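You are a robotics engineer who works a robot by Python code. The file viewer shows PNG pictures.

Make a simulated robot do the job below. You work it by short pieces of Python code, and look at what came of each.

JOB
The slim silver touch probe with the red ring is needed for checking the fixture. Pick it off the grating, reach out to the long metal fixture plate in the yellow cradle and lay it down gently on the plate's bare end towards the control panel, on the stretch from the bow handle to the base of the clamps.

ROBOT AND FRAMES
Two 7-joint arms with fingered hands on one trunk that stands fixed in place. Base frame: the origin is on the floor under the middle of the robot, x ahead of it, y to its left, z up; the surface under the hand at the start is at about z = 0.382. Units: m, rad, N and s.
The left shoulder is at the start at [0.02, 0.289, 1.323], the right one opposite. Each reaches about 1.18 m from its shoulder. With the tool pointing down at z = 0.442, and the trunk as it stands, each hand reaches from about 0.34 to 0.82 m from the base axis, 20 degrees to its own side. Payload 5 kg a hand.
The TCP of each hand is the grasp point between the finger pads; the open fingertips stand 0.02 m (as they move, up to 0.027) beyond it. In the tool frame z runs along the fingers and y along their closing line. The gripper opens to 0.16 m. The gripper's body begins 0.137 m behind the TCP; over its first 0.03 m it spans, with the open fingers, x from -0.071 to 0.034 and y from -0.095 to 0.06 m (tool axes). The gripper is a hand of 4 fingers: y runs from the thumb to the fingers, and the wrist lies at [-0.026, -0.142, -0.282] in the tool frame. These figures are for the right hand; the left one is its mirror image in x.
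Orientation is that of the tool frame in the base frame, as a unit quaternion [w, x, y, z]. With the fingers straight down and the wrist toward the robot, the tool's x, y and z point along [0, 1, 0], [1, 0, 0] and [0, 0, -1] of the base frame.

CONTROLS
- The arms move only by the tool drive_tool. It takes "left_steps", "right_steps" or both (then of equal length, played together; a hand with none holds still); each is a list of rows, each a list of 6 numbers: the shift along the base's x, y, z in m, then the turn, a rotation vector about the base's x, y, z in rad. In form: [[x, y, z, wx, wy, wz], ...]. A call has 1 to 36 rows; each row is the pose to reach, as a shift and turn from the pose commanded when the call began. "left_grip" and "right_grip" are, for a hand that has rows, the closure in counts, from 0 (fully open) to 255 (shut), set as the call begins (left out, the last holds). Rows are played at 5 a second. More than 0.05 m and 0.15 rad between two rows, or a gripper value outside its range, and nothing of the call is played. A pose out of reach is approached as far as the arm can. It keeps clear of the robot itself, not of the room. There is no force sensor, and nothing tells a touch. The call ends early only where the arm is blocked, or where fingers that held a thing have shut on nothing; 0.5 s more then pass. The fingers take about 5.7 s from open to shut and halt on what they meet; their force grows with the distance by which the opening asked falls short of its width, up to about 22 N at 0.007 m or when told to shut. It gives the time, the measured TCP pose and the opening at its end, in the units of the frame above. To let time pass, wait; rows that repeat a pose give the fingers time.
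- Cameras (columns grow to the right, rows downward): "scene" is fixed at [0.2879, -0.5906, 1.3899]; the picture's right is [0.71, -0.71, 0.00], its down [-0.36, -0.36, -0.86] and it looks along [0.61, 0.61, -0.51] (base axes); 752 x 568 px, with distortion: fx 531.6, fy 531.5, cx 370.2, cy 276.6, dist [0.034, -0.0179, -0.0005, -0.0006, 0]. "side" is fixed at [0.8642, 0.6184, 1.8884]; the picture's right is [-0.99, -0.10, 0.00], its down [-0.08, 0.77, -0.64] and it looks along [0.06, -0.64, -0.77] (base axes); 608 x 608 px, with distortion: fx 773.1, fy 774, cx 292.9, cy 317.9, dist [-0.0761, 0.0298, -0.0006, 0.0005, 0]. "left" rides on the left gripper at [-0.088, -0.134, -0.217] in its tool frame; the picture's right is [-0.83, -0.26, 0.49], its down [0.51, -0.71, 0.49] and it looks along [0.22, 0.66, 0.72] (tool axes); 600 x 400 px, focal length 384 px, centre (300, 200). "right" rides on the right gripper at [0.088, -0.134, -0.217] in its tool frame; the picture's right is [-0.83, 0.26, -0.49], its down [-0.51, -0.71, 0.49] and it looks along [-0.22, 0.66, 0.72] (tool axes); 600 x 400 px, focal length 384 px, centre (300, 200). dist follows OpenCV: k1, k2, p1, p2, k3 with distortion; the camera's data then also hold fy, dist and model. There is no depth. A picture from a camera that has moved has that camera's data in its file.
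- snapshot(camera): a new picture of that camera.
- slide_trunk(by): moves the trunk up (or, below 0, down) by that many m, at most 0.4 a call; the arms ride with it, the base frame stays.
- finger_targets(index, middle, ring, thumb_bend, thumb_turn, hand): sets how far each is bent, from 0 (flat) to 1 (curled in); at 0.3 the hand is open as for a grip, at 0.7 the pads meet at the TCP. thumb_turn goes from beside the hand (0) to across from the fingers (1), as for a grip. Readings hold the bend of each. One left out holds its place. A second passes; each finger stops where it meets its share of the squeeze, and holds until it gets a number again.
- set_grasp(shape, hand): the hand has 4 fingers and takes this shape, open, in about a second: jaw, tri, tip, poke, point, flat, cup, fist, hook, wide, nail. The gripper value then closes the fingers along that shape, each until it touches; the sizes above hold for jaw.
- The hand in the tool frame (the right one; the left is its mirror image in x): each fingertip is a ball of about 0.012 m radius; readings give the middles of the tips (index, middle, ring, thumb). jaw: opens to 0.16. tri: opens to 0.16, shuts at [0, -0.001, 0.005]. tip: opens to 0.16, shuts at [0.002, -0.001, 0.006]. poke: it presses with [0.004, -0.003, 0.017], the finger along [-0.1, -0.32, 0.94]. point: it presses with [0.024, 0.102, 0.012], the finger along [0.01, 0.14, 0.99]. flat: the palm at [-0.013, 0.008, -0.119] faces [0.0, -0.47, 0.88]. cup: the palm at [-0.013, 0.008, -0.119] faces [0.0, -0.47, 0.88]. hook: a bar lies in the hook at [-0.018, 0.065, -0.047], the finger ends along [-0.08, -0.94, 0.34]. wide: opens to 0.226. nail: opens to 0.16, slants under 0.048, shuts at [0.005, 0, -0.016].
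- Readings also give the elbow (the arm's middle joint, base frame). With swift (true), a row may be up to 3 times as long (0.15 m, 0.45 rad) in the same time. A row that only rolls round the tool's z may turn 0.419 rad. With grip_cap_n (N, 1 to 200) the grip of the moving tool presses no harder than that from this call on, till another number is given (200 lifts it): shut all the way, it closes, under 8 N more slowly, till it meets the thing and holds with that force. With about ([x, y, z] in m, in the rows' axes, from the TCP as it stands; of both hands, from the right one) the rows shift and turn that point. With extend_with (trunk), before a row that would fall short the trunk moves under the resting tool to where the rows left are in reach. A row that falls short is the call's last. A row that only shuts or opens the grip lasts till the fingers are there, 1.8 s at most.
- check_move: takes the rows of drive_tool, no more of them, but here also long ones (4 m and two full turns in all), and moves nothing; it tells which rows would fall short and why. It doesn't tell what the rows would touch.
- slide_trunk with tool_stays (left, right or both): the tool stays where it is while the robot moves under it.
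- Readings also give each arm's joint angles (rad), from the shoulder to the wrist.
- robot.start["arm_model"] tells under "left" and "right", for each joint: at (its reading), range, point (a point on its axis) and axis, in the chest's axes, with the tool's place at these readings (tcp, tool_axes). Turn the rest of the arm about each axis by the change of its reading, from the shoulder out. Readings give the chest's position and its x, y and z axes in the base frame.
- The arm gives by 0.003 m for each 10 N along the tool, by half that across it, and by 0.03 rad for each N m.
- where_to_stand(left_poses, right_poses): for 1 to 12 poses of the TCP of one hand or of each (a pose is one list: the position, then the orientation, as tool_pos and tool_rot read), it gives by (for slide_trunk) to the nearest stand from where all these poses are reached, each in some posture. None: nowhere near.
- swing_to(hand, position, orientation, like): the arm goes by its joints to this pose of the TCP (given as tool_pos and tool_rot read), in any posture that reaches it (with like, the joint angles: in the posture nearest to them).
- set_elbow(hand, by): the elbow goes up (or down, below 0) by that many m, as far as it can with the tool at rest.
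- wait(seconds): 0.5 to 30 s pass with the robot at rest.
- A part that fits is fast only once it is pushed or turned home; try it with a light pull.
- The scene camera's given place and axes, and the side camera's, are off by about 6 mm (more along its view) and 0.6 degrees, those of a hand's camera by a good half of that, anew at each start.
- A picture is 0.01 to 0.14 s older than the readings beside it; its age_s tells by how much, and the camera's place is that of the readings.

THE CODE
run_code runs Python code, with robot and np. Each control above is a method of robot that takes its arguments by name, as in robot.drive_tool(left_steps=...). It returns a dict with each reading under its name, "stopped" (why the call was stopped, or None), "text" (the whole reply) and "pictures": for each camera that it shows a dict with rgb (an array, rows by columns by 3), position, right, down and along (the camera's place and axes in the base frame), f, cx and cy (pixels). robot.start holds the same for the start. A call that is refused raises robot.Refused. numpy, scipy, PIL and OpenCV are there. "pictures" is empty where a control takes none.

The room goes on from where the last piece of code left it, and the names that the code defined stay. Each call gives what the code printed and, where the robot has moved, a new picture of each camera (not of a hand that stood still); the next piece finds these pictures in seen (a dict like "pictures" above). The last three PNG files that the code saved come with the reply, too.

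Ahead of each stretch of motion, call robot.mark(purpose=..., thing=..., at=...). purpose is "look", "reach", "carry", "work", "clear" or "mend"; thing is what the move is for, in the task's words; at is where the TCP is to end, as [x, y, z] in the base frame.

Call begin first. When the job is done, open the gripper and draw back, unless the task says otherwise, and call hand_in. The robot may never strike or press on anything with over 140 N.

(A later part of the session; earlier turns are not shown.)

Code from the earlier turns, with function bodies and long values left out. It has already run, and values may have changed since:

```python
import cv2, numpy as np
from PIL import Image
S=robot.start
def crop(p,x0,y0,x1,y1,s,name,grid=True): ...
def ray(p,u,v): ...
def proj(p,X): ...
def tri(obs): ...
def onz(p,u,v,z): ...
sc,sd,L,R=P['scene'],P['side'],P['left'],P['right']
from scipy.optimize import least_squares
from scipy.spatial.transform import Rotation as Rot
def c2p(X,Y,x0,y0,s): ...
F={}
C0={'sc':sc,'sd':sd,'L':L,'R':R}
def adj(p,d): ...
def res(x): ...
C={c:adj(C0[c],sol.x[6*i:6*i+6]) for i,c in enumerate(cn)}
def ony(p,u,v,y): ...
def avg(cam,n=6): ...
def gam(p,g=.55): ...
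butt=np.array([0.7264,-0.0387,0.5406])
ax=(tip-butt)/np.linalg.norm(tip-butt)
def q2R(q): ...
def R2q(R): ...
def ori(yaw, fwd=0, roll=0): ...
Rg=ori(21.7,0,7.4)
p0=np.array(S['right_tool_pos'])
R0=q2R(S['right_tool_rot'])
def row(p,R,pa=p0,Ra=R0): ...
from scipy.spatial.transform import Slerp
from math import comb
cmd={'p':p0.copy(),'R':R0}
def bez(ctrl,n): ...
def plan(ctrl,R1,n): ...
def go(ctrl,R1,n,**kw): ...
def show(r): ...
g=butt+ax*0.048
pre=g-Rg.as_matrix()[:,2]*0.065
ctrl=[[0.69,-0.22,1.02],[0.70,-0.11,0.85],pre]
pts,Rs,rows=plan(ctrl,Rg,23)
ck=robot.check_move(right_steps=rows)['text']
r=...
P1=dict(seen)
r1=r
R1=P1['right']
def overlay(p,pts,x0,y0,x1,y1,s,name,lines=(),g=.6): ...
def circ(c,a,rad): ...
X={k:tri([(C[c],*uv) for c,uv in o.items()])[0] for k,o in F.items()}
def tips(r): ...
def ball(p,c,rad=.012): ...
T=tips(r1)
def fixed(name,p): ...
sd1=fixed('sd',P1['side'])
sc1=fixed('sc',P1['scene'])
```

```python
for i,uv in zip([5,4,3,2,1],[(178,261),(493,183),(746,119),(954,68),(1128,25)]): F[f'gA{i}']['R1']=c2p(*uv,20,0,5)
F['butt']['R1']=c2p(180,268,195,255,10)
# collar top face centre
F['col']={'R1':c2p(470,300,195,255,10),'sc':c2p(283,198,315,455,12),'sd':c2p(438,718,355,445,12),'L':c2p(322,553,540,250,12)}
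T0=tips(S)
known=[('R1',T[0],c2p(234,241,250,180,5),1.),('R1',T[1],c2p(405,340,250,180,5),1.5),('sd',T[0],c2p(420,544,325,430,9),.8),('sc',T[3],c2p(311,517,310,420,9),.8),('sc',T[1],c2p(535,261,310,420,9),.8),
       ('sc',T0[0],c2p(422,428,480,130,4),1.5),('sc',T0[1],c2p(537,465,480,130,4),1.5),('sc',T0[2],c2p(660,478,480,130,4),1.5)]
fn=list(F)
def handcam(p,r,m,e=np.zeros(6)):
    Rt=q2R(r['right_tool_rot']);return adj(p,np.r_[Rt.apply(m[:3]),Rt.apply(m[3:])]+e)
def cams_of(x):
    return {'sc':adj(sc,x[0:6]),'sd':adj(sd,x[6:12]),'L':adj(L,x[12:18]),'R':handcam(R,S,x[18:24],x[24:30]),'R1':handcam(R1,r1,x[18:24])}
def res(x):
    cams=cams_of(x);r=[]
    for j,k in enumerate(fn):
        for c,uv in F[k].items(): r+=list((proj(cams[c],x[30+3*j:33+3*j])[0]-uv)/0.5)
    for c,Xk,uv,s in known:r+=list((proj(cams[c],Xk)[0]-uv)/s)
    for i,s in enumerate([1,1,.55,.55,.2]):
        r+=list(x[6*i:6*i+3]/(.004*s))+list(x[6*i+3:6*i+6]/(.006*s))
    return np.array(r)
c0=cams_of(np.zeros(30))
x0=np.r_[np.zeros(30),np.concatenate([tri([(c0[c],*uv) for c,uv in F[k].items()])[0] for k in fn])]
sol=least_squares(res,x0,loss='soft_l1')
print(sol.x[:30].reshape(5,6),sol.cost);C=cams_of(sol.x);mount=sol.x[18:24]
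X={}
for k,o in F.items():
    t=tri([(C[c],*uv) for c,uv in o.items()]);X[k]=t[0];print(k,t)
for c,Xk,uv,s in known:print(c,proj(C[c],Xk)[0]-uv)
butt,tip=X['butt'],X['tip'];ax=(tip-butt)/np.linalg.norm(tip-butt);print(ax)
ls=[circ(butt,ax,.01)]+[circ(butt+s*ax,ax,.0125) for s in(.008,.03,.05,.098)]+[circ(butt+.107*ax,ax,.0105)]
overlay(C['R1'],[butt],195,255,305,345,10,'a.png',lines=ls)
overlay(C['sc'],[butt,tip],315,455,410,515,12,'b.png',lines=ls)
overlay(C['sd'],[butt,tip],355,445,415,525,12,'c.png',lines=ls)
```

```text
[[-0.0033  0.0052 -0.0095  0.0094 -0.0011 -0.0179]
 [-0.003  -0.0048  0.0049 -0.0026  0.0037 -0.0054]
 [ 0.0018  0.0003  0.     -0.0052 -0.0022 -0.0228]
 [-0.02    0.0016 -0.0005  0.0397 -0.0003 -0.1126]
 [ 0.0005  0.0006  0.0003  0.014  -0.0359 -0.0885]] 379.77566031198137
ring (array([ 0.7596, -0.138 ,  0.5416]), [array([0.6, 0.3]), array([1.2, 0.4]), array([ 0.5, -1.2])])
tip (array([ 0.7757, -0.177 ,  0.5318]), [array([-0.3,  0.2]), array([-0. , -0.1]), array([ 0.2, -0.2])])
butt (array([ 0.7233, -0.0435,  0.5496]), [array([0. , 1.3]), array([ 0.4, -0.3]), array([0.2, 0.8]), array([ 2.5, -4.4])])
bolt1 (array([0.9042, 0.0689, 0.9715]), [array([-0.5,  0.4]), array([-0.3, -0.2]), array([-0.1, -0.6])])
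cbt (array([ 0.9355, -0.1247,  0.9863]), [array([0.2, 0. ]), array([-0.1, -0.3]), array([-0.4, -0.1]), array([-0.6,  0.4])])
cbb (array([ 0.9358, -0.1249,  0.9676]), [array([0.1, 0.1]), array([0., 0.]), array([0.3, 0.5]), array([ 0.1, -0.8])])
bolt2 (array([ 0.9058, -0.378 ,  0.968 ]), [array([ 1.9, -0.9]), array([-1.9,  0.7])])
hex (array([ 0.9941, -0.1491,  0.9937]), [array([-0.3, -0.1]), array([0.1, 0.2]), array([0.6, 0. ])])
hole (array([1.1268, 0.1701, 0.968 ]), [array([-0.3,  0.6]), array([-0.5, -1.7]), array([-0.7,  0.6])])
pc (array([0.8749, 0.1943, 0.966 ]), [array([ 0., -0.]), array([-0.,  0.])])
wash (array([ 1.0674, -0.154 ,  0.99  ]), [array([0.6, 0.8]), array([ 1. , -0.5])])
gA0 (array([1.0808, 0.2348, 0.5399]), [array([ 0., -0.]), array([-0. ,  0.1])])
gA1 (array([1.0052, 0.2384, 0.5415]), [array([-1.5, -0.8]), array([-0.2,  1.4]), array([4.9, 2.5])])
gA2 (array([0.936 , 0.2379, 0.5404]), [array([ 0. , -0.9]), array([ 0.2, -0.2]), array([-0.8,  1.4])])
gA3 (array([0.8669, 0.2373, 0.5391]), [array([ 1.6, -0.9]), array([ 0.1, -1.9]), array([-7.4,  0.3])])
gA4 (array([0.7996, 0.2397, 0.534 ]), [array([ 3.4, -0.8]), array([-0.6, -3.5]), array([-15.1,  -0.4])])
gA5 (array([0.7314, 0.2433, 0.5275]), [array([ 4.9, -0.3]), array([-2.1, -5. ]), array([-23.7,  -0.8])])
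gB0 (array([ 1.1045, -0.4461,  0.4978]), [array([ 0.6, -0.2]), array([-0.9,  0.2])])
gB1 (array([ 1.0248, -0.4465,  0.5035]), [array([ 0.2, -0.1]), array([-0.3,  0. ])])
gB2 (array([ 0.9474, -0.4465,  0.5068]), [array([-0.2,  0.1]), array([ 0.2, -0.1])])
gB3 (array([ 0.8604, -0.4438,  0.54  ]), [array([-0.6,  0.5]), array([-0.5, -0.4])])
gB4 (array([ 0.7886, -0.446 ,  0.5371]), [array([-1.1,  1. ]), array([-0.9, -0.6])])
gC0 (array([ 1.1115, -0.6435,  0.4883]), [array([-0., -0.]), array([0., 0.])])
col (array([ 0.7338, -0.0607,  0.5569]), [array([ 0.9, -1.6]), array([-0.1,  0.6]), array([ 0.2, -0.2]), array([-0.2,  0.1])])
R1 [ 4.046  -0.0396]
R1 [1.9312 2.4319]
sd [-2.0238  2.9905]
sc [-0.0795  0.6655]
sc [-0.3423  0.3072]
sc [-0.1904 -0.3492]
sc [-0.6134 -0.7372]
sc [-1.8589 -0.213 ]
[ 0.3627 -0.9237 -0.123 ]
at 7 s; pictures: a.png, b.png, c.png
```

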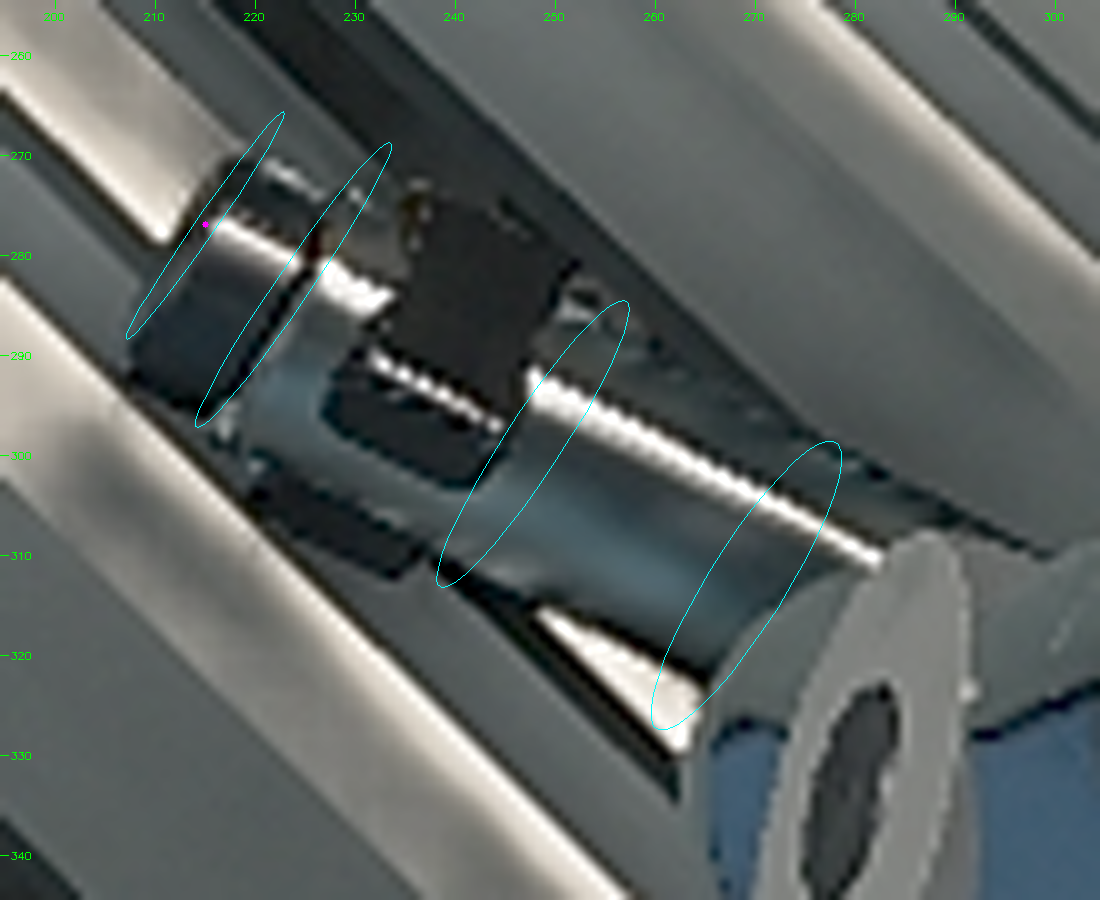

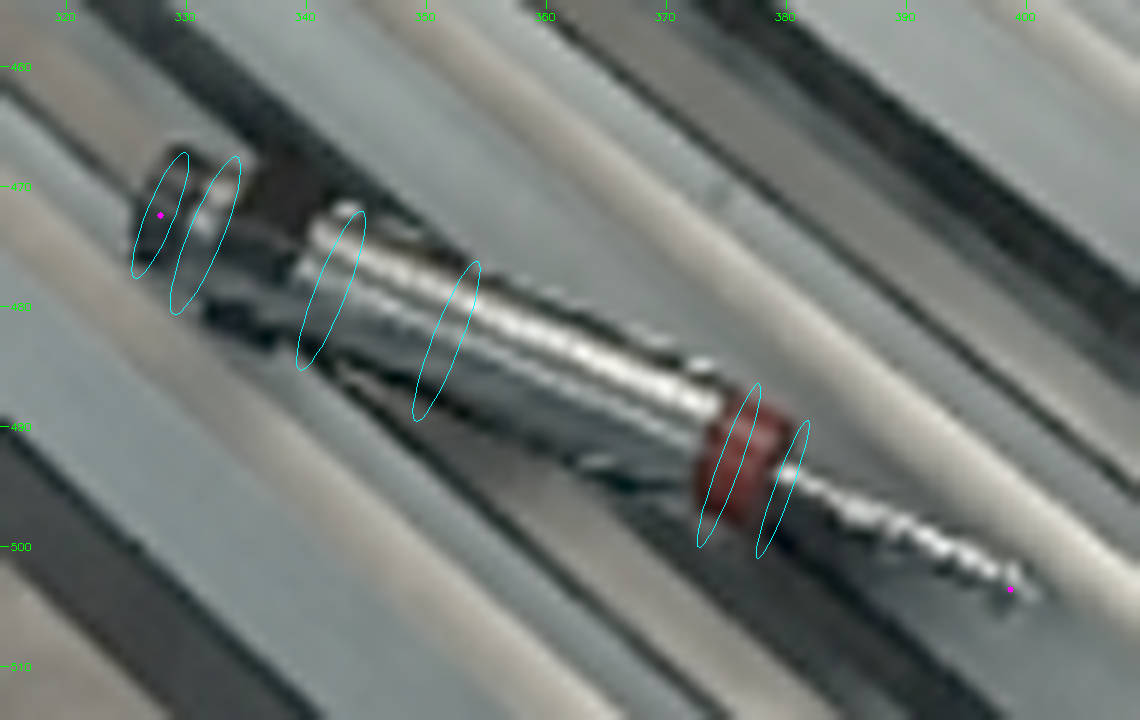

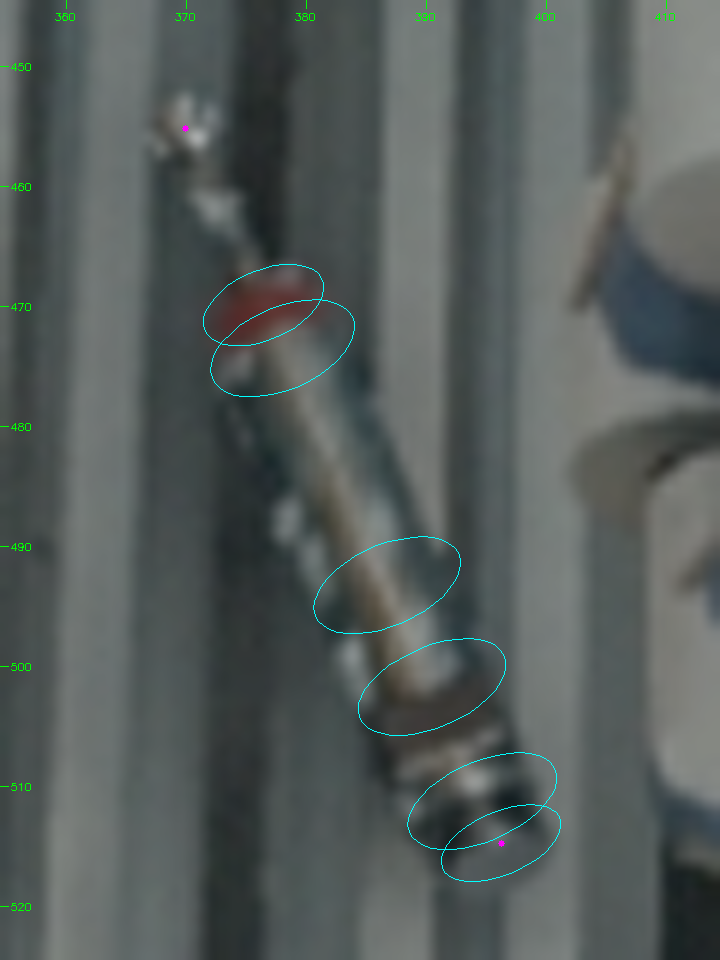

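```python
for i in range(6):F[f'gA{i}'].pop('R1',None)
pr={i:proj(R1,tri([(C0[c],*uv) for c,uv in F[f'gA{i}'].items()])[0])[0] for i in range(6)}
for uv in [(178,261),(493,183),(746,119),(954,68),(1128,25)]:
    q=c2p(*uv,20,0,5);i=min(pr,key=lambda i:np.linalg.norm(pr[i]-q));print(i,pr[i]-q);F[f'gA{i}']['R1']=q
x0=np.r_[np.zeros(30),np.concatenate([tri([(c0[c],*uv) for c,uv in F[k].items()])[0] for k in fn])]
sol=least_squares(res,x0,loss='soft_l1')
print(sol.x[:30].reshape(5,6),sol.cost);C=cams_of(sol.x);mount=sol.x[18:24]
X={}
for k,o in F.items():
    t=tri([(C[c],*uv) for c,uv in o.items()]);X[k]=t[0];print(k,t)
for c,Xk,uv,s in known:print(c,proj(C[c],Xk)[0]-uv)
butt,tip=X['butt'],X['tip'];ax=(tip-butt)/np.linalg.norm(tip-butt);print(ax)
ls=[circ(butt,ax,.01)]+[circ(butt+s*ax,ax,.012) for s in(.008,.03,.05,.098)]+[circ(butt+.107*ax,ax,.0095)]
overlay(C['R1'],[butt],195,255,305,345,10,'a.png',lines=ls)
overlay(C['sc'],[butt,tip],315,455,410,515,12,'b.png',lines=ls)
overlay(C['sd'],[butt,tip],355,445,415,525,12,'c.png',lines=ls)
```

```text
4 [-4.4318  3.4783]
3 [-3.8165  2.5376]
2 [-3.3844  2.4399]
1 [-2.6975  1.7379]
0 [-2.3951  0.9048]
[[ 0.0035  0.0012 -0.0095  0.0071  0.0002 -0.005 ]
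 [-0.001   0.0008  0.0018 -0.0019  0.0057 -0.0002]
 [ 0.0007 -0.0019 -0.0012  0.0005 -0.0015 -0.0041]
 [-0.0011 -0.0032  0.     -0.0017  0.0006  0.0003]
 [ 0.0001  0.0003 -0.      0.0002 -0.0003  0.    ]] 17.48378452298178
ring (array([ 0.7633, -0.1339,  0.5343]), [array([ 0.4, -0.2]), array([0.8, 0.5]), array([ 0.5, -0.4])])
tip (array([ 0.7794, -0.1732,  0.5244]), [array([-0.6, -0. ]), array([-0.3, -0.2]), array([0.3, 0.1])])
butt (array([ 0.7264, -0.0385,  0.5431]), [array([-0.,  0.]), array([0.1, 0. ]), array([-0.1,  0.3]), array([ 0.8, -0.2])])
bolt1 (array([0.9065, 0.0755, 0.967 ]), [array([-0.1,  0.2]), array([0.2, 0.3]), array([-0.2, -0.7])])
cbt (array([ 0.9397, -0.1182,  0.9822]), [array([ 0. , -0.1]), array([-0.2, -0.2]), array([-0.2, -0.1]), array([-0.4,  0.5])])
cbb (array([ 0.9401, -0.1184,  0.9633]), [array([ 0.1, -0. ]), array([-0.1,  0.1]), array([0.6, 0.5]), array([ 0.2, -0.8])])
bolt2 (array([ 0.906 , -0.3741,  0.9668]), [array([ 0.2, -0.1]), array([-0.2,  0.1])])
hex (array([ 0.9986, -0.1429,  0.9895]), [array([-0.1,  0.2]), array([-0. , -0.1]), array([ 0. , -0.2])])
hole (array([1.1283, 0.18  , 0.9642]), [array([-0.1,  0. ]), array([-0.2, -0.1]), array([0.1, 0.1])])
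pc (array([0.8749, 0.2018, 0.9611]), [array([ 0.1, -0.1]), array([0.1, 0.3])])
wash (array([ 1.073 , -0.1492,  0.9844]), [array([0.1, 0.1]), array([ 0.2, -0.1])])
gA0 (array([1.0861, 0.25  , 0.5254]), [array([-0. ,  0.1]), array([-0.1, -0. ]), array([ 0.1, -0.2])])
gA1 (array([1.0133, 0.2509, 0.5243]), [array([ 0.1, -0.1]), array([-0. ,  0.2]), array([ 0.1, -0. ])])
gA2 (array([0.9394, 0.2513, 0.5241]), [array([ 0. , -0.1]), array([-0., -0.]), array([-0.1,  0. ])])
gA3 (array([0.865 , 0.2504, 0.5247]), [array([-0.1,  0.1]), array([-0.1, -0.2]), array([-0.1, -0.2])])
gA4 (array([0.7918, 0.2508, 0.5244]), [array([0., 0.]), array([-0.1, -0.1]), array([-0.2, -0.1])])
gA5 (array([0.7181, 0.2502, 0.5252]), [array([-0., -0.]), array([-0. , -0.1])])
gB0 (array([ 1.0876, -0.4467,  0.5208]), [array([-0.1,  0. ]), array([ 0.1, -0.1])])
gB1 (array([ 1.0128, -0.4467,  0.5219]), [array([-0.,  0.]), array([ 0. , -0.1])])
gB2 (array([ 0.9393, -0.4462,  0.521 ]), [array([ 0.1, -0. ]), array([-0.1, -0. ])])
gB3 (array([ 0.8641, -0.446 ,  0.5236]), [array([-0.,  0.]), array([-0., -0.])])
gB4 (array([ 0.7909, -0.4464,  0.5229]), [array([-0.1,  0.1]), array([-0.1, -0. ])])
gC0 (array([ 1.0854, -0.6372,  0.5232]), [array([ 0.3, -0.2]), array([-0.1,  0.1])])
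col (array([ 0.7369, -0.0563,  0.5498]), [array([-0.6,  0.4]), array([-0.1, -0.1]), array([-0.1,  0. ]), array([ 0. , -0.3])])
R1 [0.5841 0.5998]
R1 [-1.1267 -0.863 ]
sd [-0.1486 -0.717 ]
sc [-0.0481 -0.2064]
sc [ 0.1504 -0.3407]
sc [0.4047 0.5634]
sc [0.0603 0.4618]
sc [-1.0498  1.2518]
[ 0.3636 -0.9227 -0.1282]
at 7 s; pictures: a.png, b.png, c.png
```

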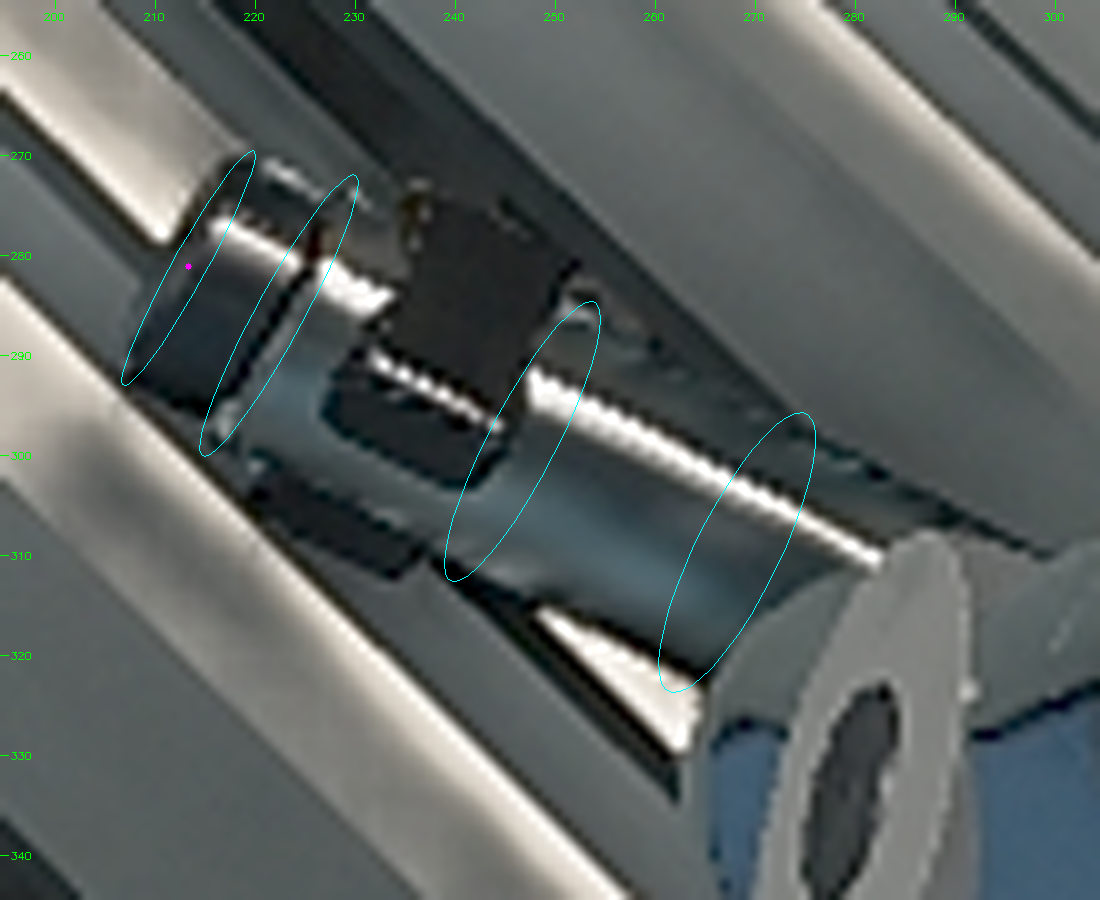

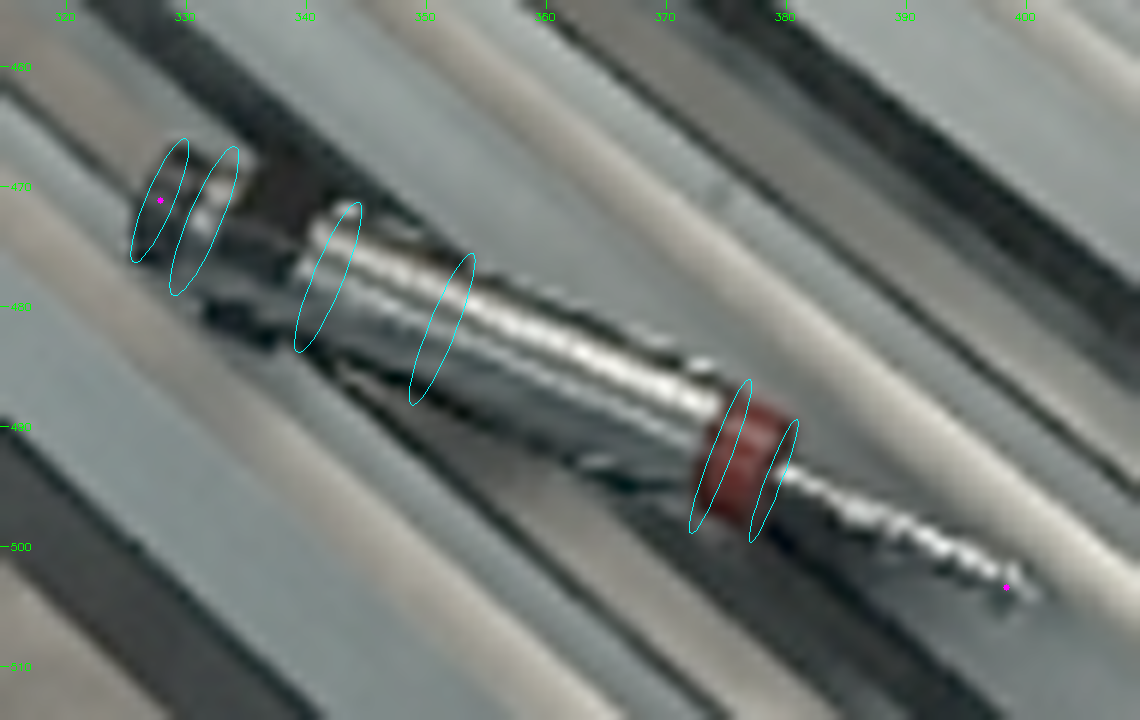

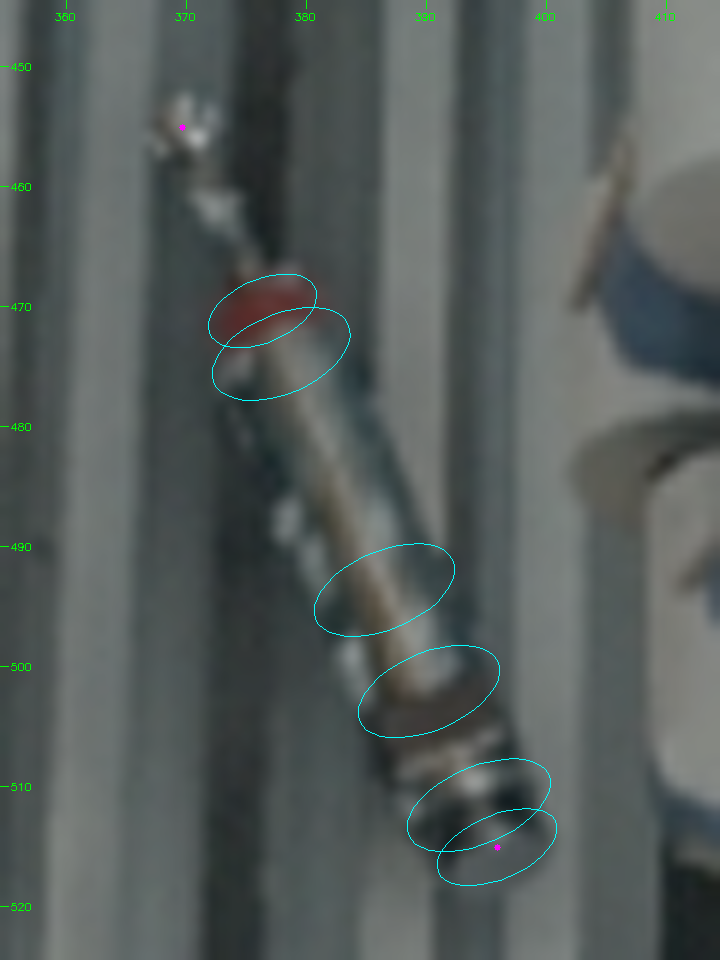

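```python
g=butt+ax*0.048
gt=g-Rg.as_matrix()[:,2]*0.0045
off=np.array(r1['right_tool_pos'])-cmd['p']
print(g,gt,off)
robot.mark(purpose='reach',thing='touch probe',at=[float(v) for v in gt])
r2=go([gt-off],Rg,7)
print(tips(r2))
```

```text
[ 0.7438 -0.0828  0.5369] [ 0.744  -0.0833  0.5414] [0.0017 0.0027 0.0018]
stopped None t 8.8
right_tool_pos [0.743, -0.0824, 0.5438]
right_tool_rot [-0.049, 0.562, 0.825, 0.039]
right_gripper_width 0.0525
right_shape tri
right_bend [0.57, 0.59, 0.95, 0.57, 1.0]
right_fingertips [[0.0149, 0.0381, 0.0059], [-0.0143, 0.0362, 0.0055], [-0.0452, -0.0113, -0.0877], [-0.0005, -0.0401, 0.0052]]
right_joint angles [1.321, 0.056, 0.386, 0.991, -0.463, 0.213, -0.105]
right_elbow [0.445, -0.3012, 1.179]
right joints allow a turn about the tool's z of [0.524, 0.0]
chest position [0.0099, -0.0002, 1.3219]
[[ 0.7728 -0.054   0.5402]
 [ 0.7817 -0.0817  0.5369]
 [ 0.7522 -0.1387  0.6251]
 [ 0.7057 -0.0969  0.5382]]
at 9 s; pictures: scene, right, side
```

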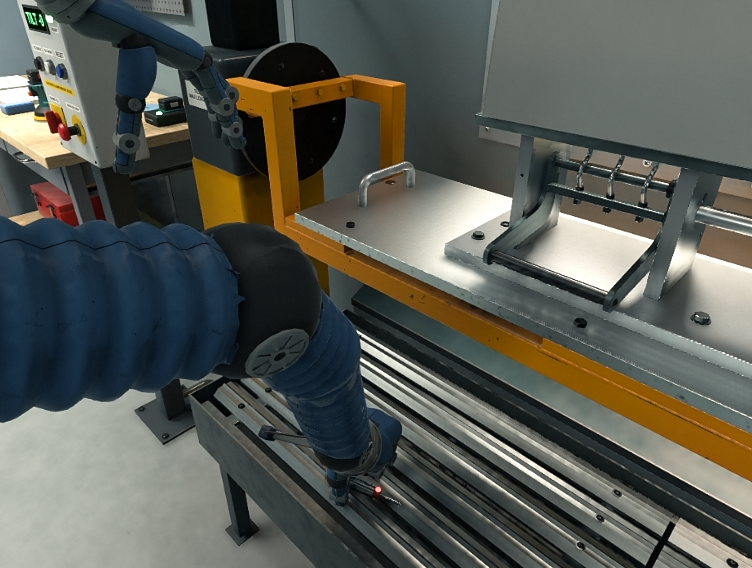

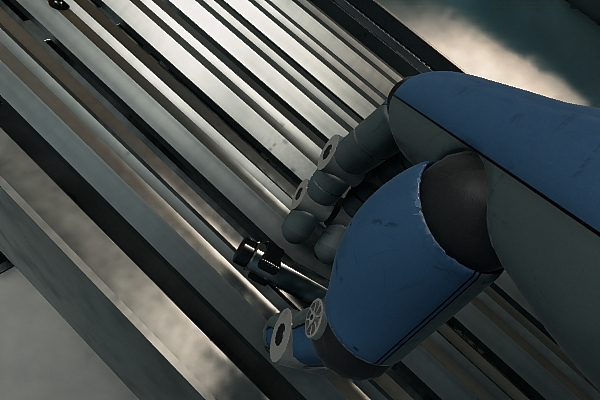

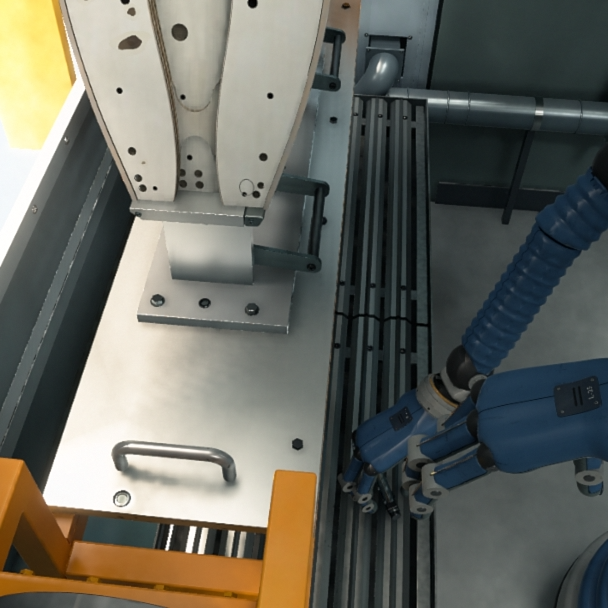

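```python
P2=dict(seen)
R2=handcam(P2['right'],r2,mount);T=tips(r2)
overlay(R2,[butt],220,195,360,380,6,'a.png',lines=ls+[ball(R2,t) for t in T[[0,1,3]]])
sc2=fixed('sc',P2['scene']);sd2=fixed('sd',P2['side'])
overlay(sc2,[tip],310,440,420,520,10,'b.png',lines=[ball(sc2,t) for t in T[[0,1,3]]],g=.8)
overlay(sd2,[tip,butt],330,440,420,530,10,'c.png',lines=[ball(sd2,t) for t in T[[0,1,3]]])
print((q2R(r2['right_tool_rot'])*Rg.inv()).as_rotvec())
```

```text
[-0.0005 -0.0102 -0.0045]
at 9 s; pictures: a.png, b.png, c.png
```

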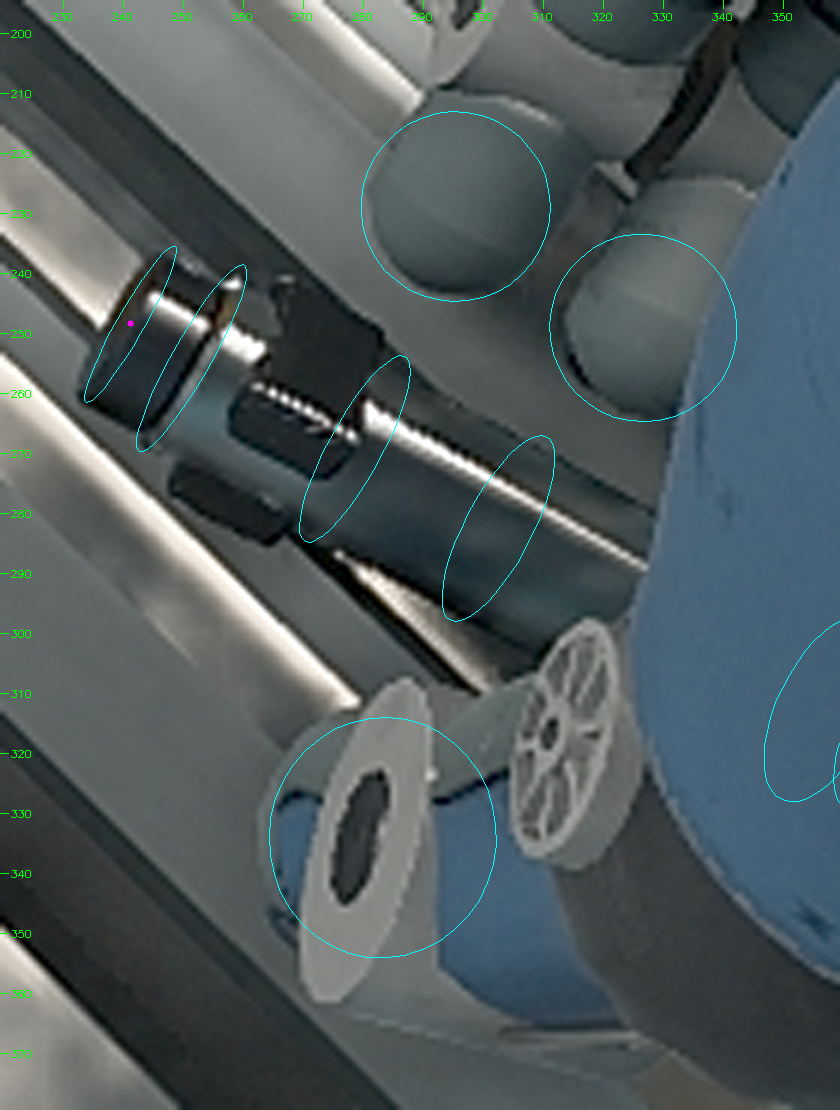

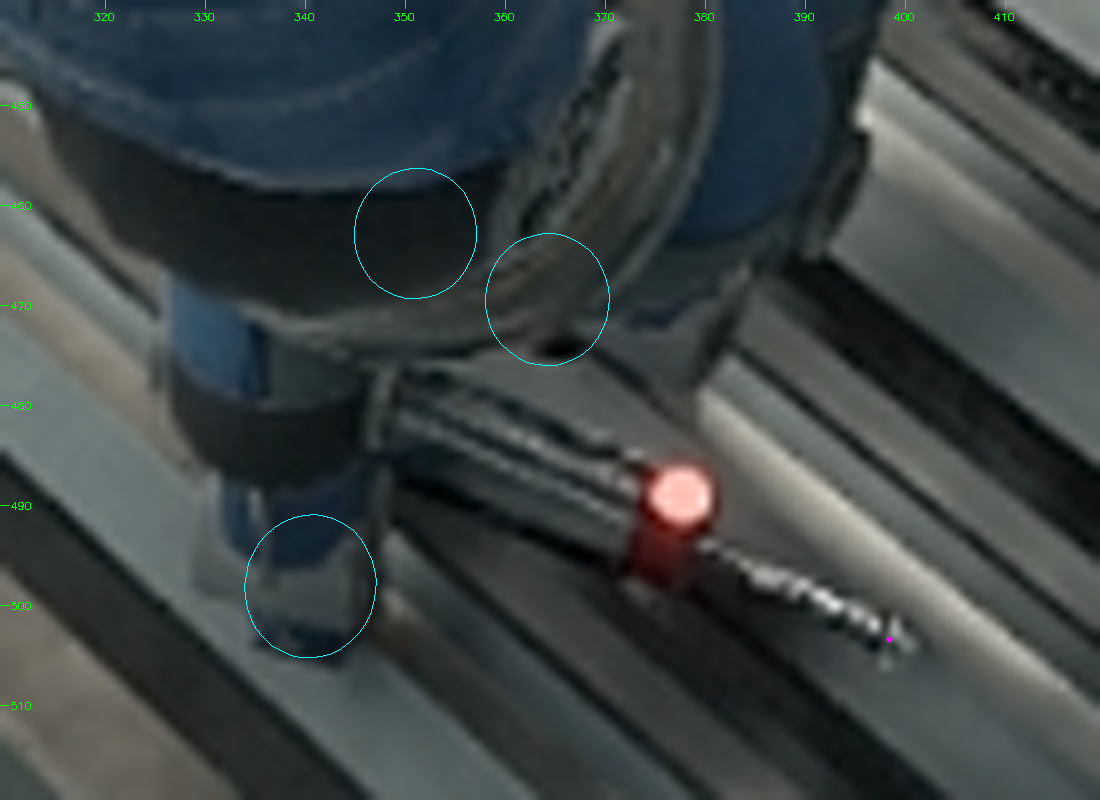

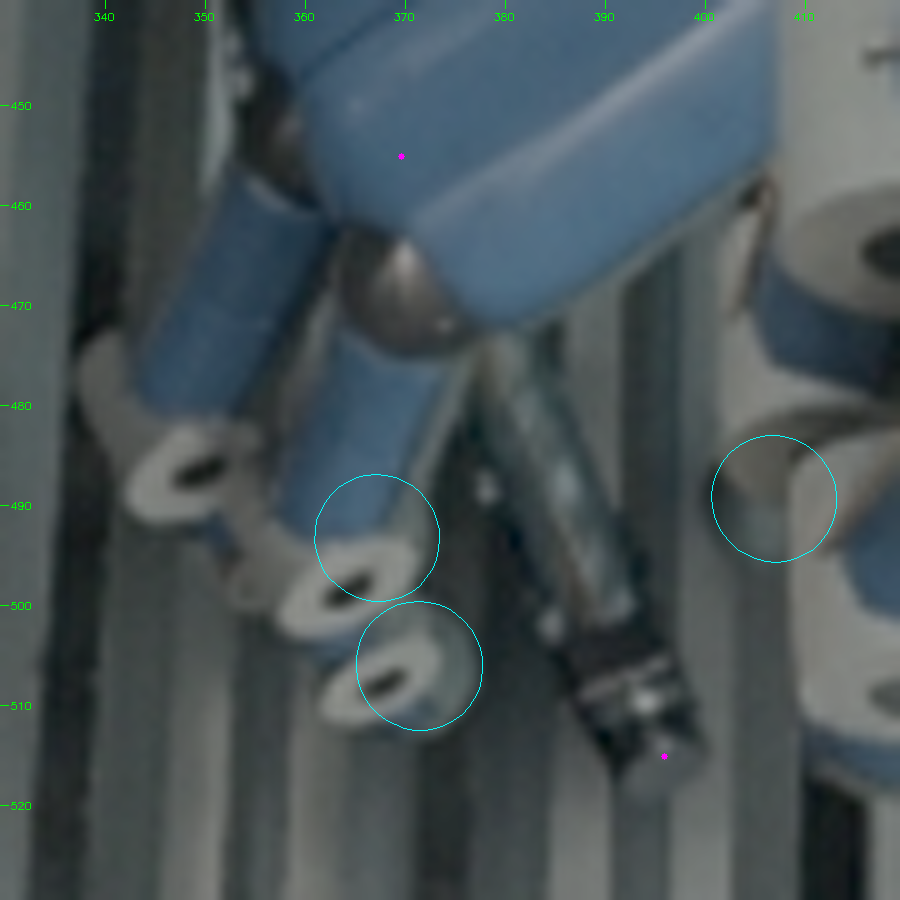

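```python
r3=robot.drive_tool(right_steps=[[0,0,0,0,0,0]],right_grip=255,grip_cap_n=14);show(r3)
print(tips(r3))
print(r3['pictures'].keys())
p=robot.snapshot(camera='right')['pictures']['right']
R3=handcam(p,r3,mount);T=tips(r3)
overlay(R3,[butt],220,195,360,380,6,'a.png',lines=ls+[ball(R3,t) for t in T[[0,1,3]]])
p=fixed('sc',robot.snapshot(camera='scene')['pictures']['scene'])
overlay(p,[tip],310,440,420,520,10,'b.png',lines=[ball(p,t) for t in T[[0,1,3]]],g=.8)
```

```text
stopped None t 13.9
right_tool_pos [0.739, -0.0846, 0.5411]
right_tool_rot [-0.054, 0.562, 0.824, 0.032]
right_gripper_width 0.0281
right_shape tri
right_bend [0.67, 0.68, 0.98, 0.6, 1.0]
right_fingertips [[0.0154, 0.02, 0.0047], [-0.015, 0.0179, 0.0044], [-0.0452, -0.01, -0.0942], [0.0003, -0.0348, 0.0041]]
right_joint angles [1.321, 0.056, 0.384, 0.988, -0.459, 0.194, -0.101]
right_elbow [0.4461, -0.2993, 1.1797]
right joints allow a turn about the tool's z of [0.524, 0.0]
chest position [0.0101, -0.0004, 1.3219]
[[ 0.7518 -0.0625  0.5382]
 [ 0.7609 -0.0914  0.5347]
 [ 0.751  -0.1407  0.629 ]
 [ 0.7063 -0.0966  0.5373]]
dict_keys([])
at 17 s; pictures: scene, right, side, a.png, b.png
```

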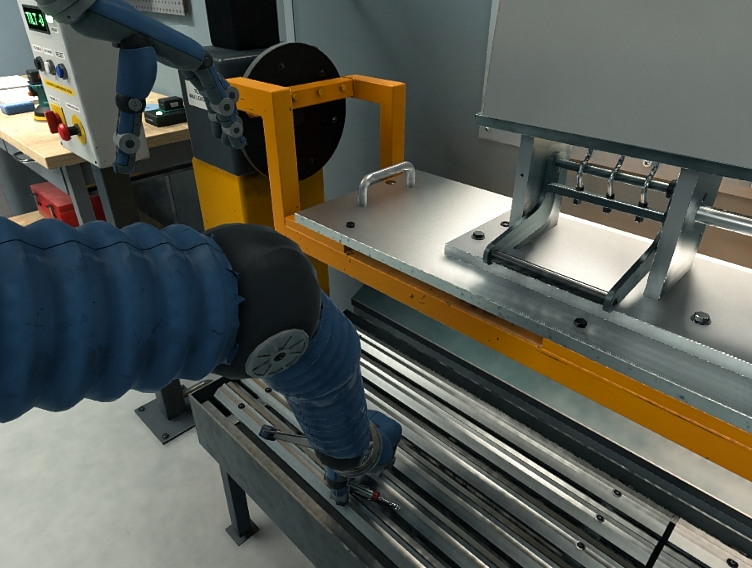

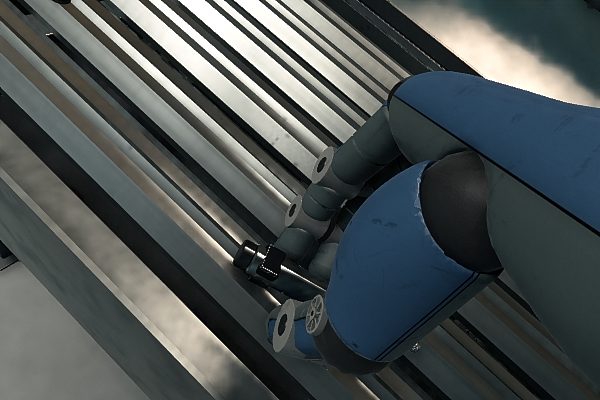

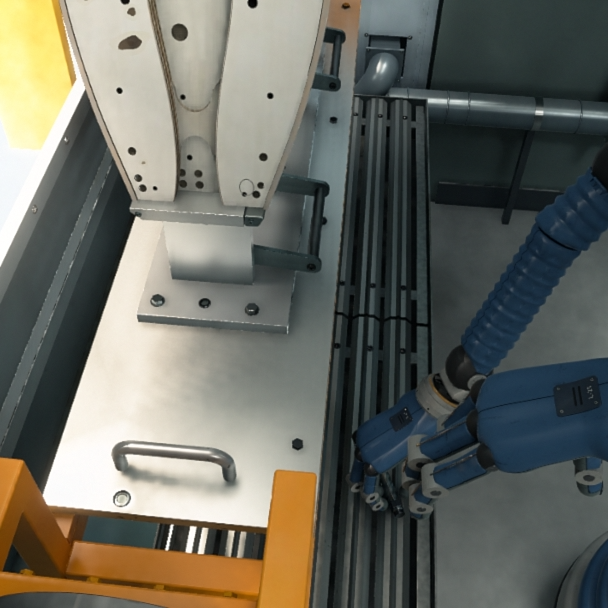

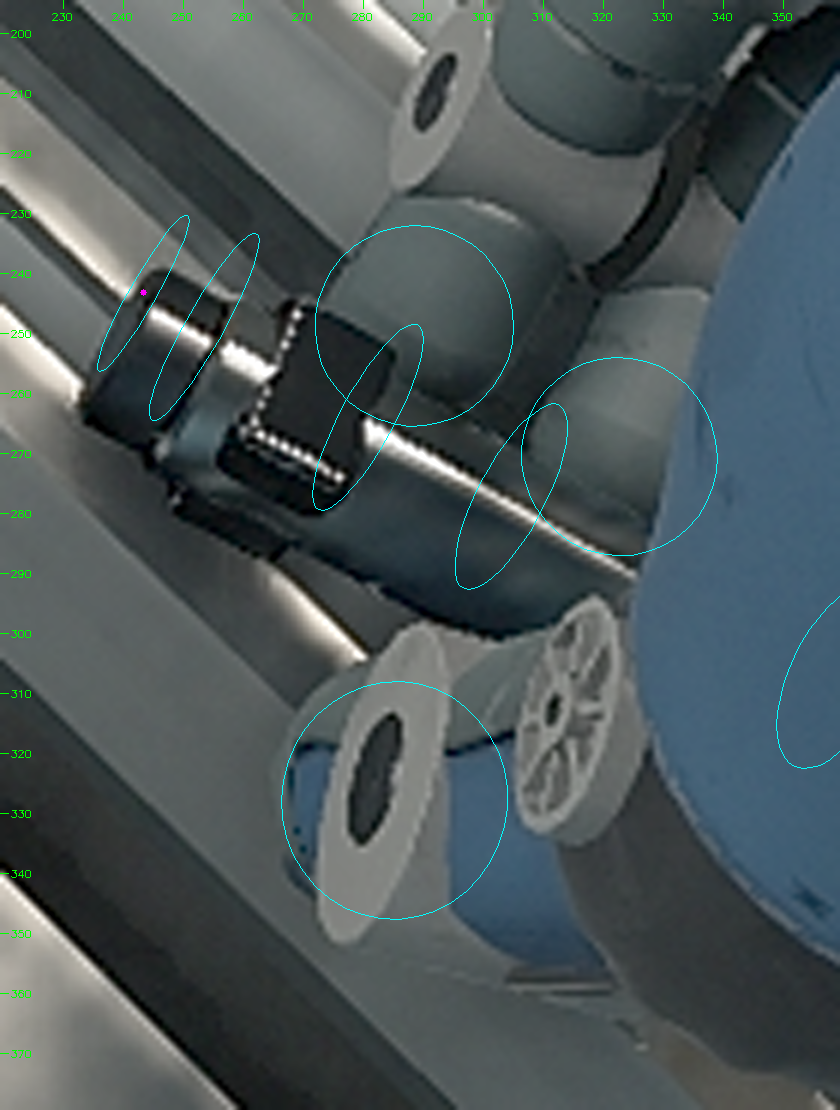

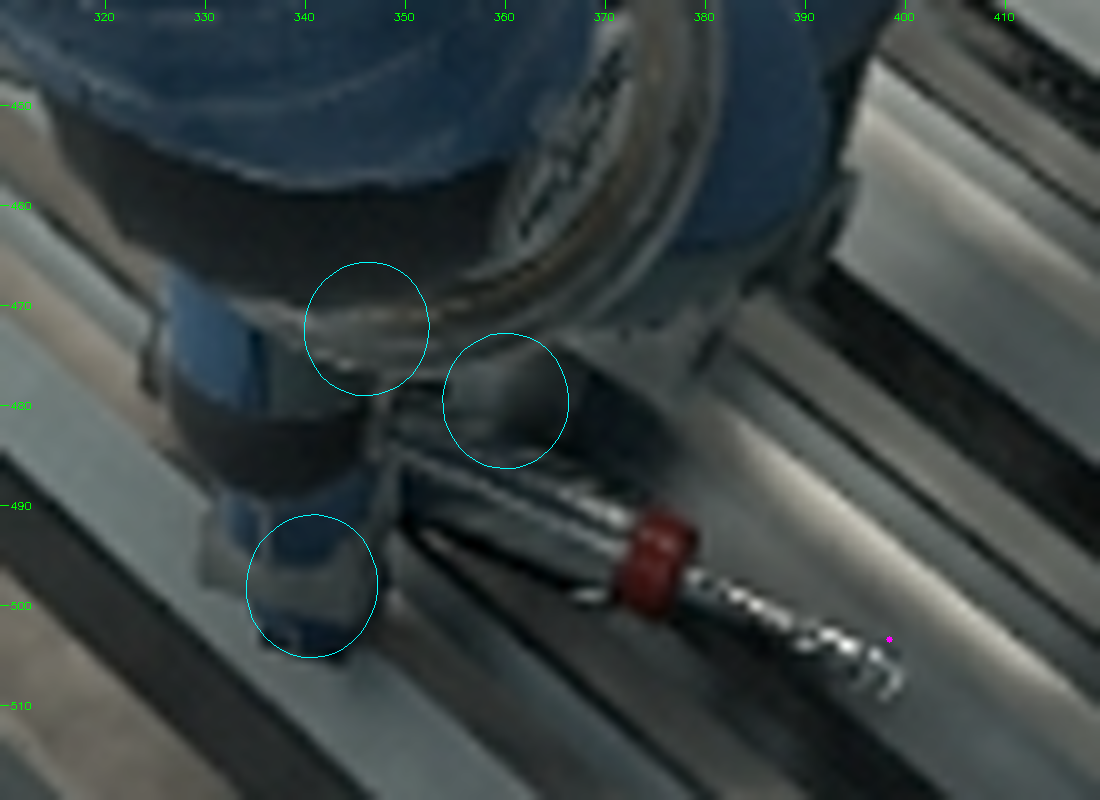

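```python
P3=dict(seen)
R3=handcam(P3['right'],r3,mount);sc3=fixed('sc',P3['scene']);sd3=fixed('sd',P3['side'])
crop(gam(R3),385,320,445,370,12,'a.png')
crop(gam(sc3),315,460,410,520,12,'b.png')
overlay(sd3,[butt],350,465,420,530,13,'c.png',lines=[ball(sd3,t) for t in T[[0,1,3]]])
b3=tri([(R3,*c2p(120,335,220,195,6)),(sd3,399,514.5)]);print(b3)
print(tri([(R3,416,346),(sc3,398,507.5)]))
```

```text
(array([ 0.7205, -0.0404,  0.5428]), [array([-0.1, -0. ]), array([-0., -0.])])
(array([ 0.7716, -0.1799,  0.5285]), [array([-0.8,  1.3]), array([ 0.3, -0.6])])
at 17 s; pictures: a.png, b.png, c.png
```

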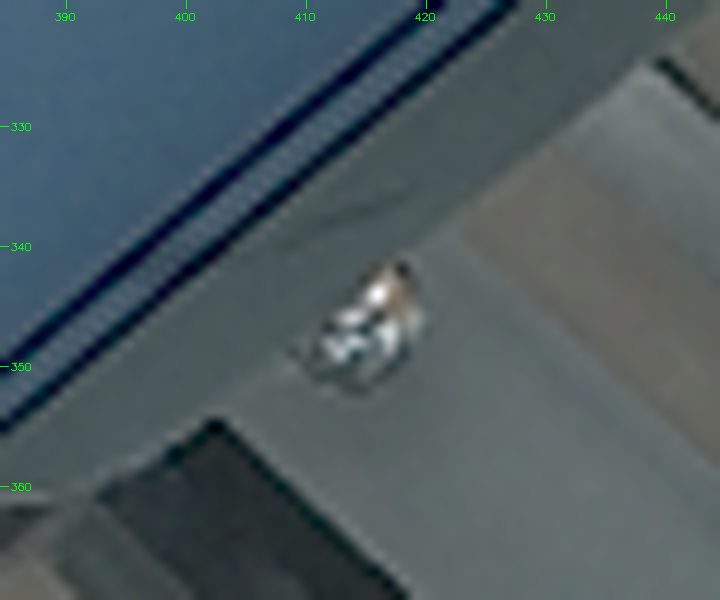

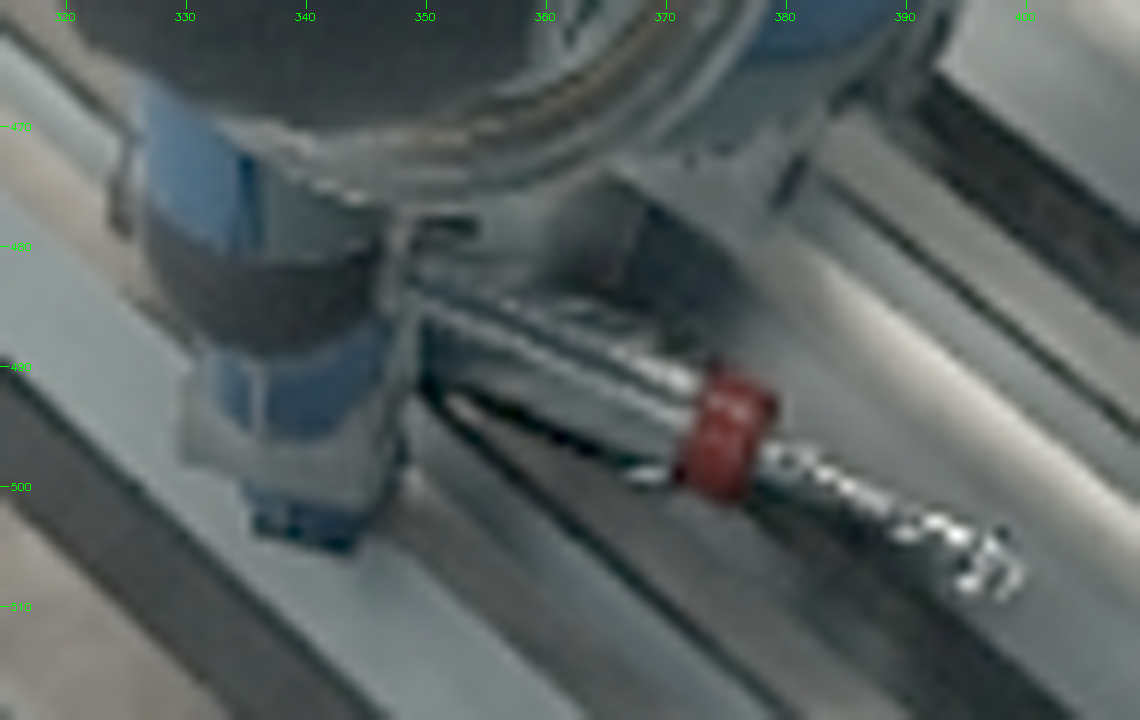

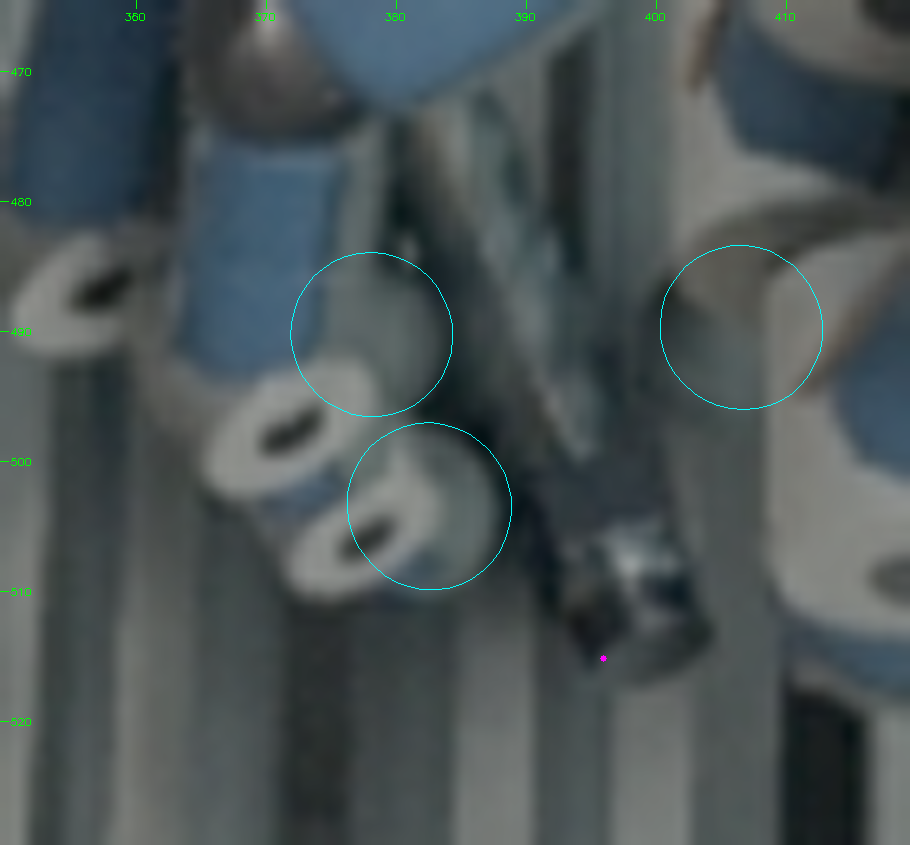

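```python
Rg2=ori(21.7,0,7.4)*Rot.from_euler('x',0,degrees=True)
Rg2=ori(21.7,-1.2,7.0)
tgt=cmd['p']+[-0.002,-0.0008,0.0023]
robot.mark(purpose='reach',thing='touch probe',at=[float(v) for v in tgt+off])
rw=row(tgt,Rg2,cmd['p'],cmd['R'])
r4=robot.drive_tool(right_steps=[list(np.array(rw)*.5),rw,rw],right_grip=255);cmd['p']=tgt;cmd['R']=Rg2
show(r4);print(tips(r4))
```

```text
stopped None t 19.1
right_tool_pos [0.7399, -0.0846, 0.5444]
right_tool_rot [-0.055, 0.561, 0.826, 0.024]
right_gripper_width 0.0275
right_shape tri
right_bend [0.67, 0.68, 0.98, 0.61, 1.0]
right_fingertips [[0.0154, 0.02, 0.0047], [-0.015, 0.0179, 0.0044], [-0.0452, -0.01, -0.0942], [0.0004, -0.0309, 0.0042]]
right_joint angles [1.335, 0.04, 0.361, 0.99, -0.443, 0.18, -0.098]
right_elbow [0.4476, -0.2958, 1.1873]
right joints allow a turn about the tool's z of [0.524, -0.175]
chest position [0.0103, 0.0009, 1.3225]
[[ 0.7526 -0.0625  0.5411]
 [ 0.7617 -0.0914  0.5379]
 [ 0.7531 -0.1396  0.6328]
 [ 0.7108 -0.0952  0.541 ]]
at 19 s; pictures: scene, right, side
```

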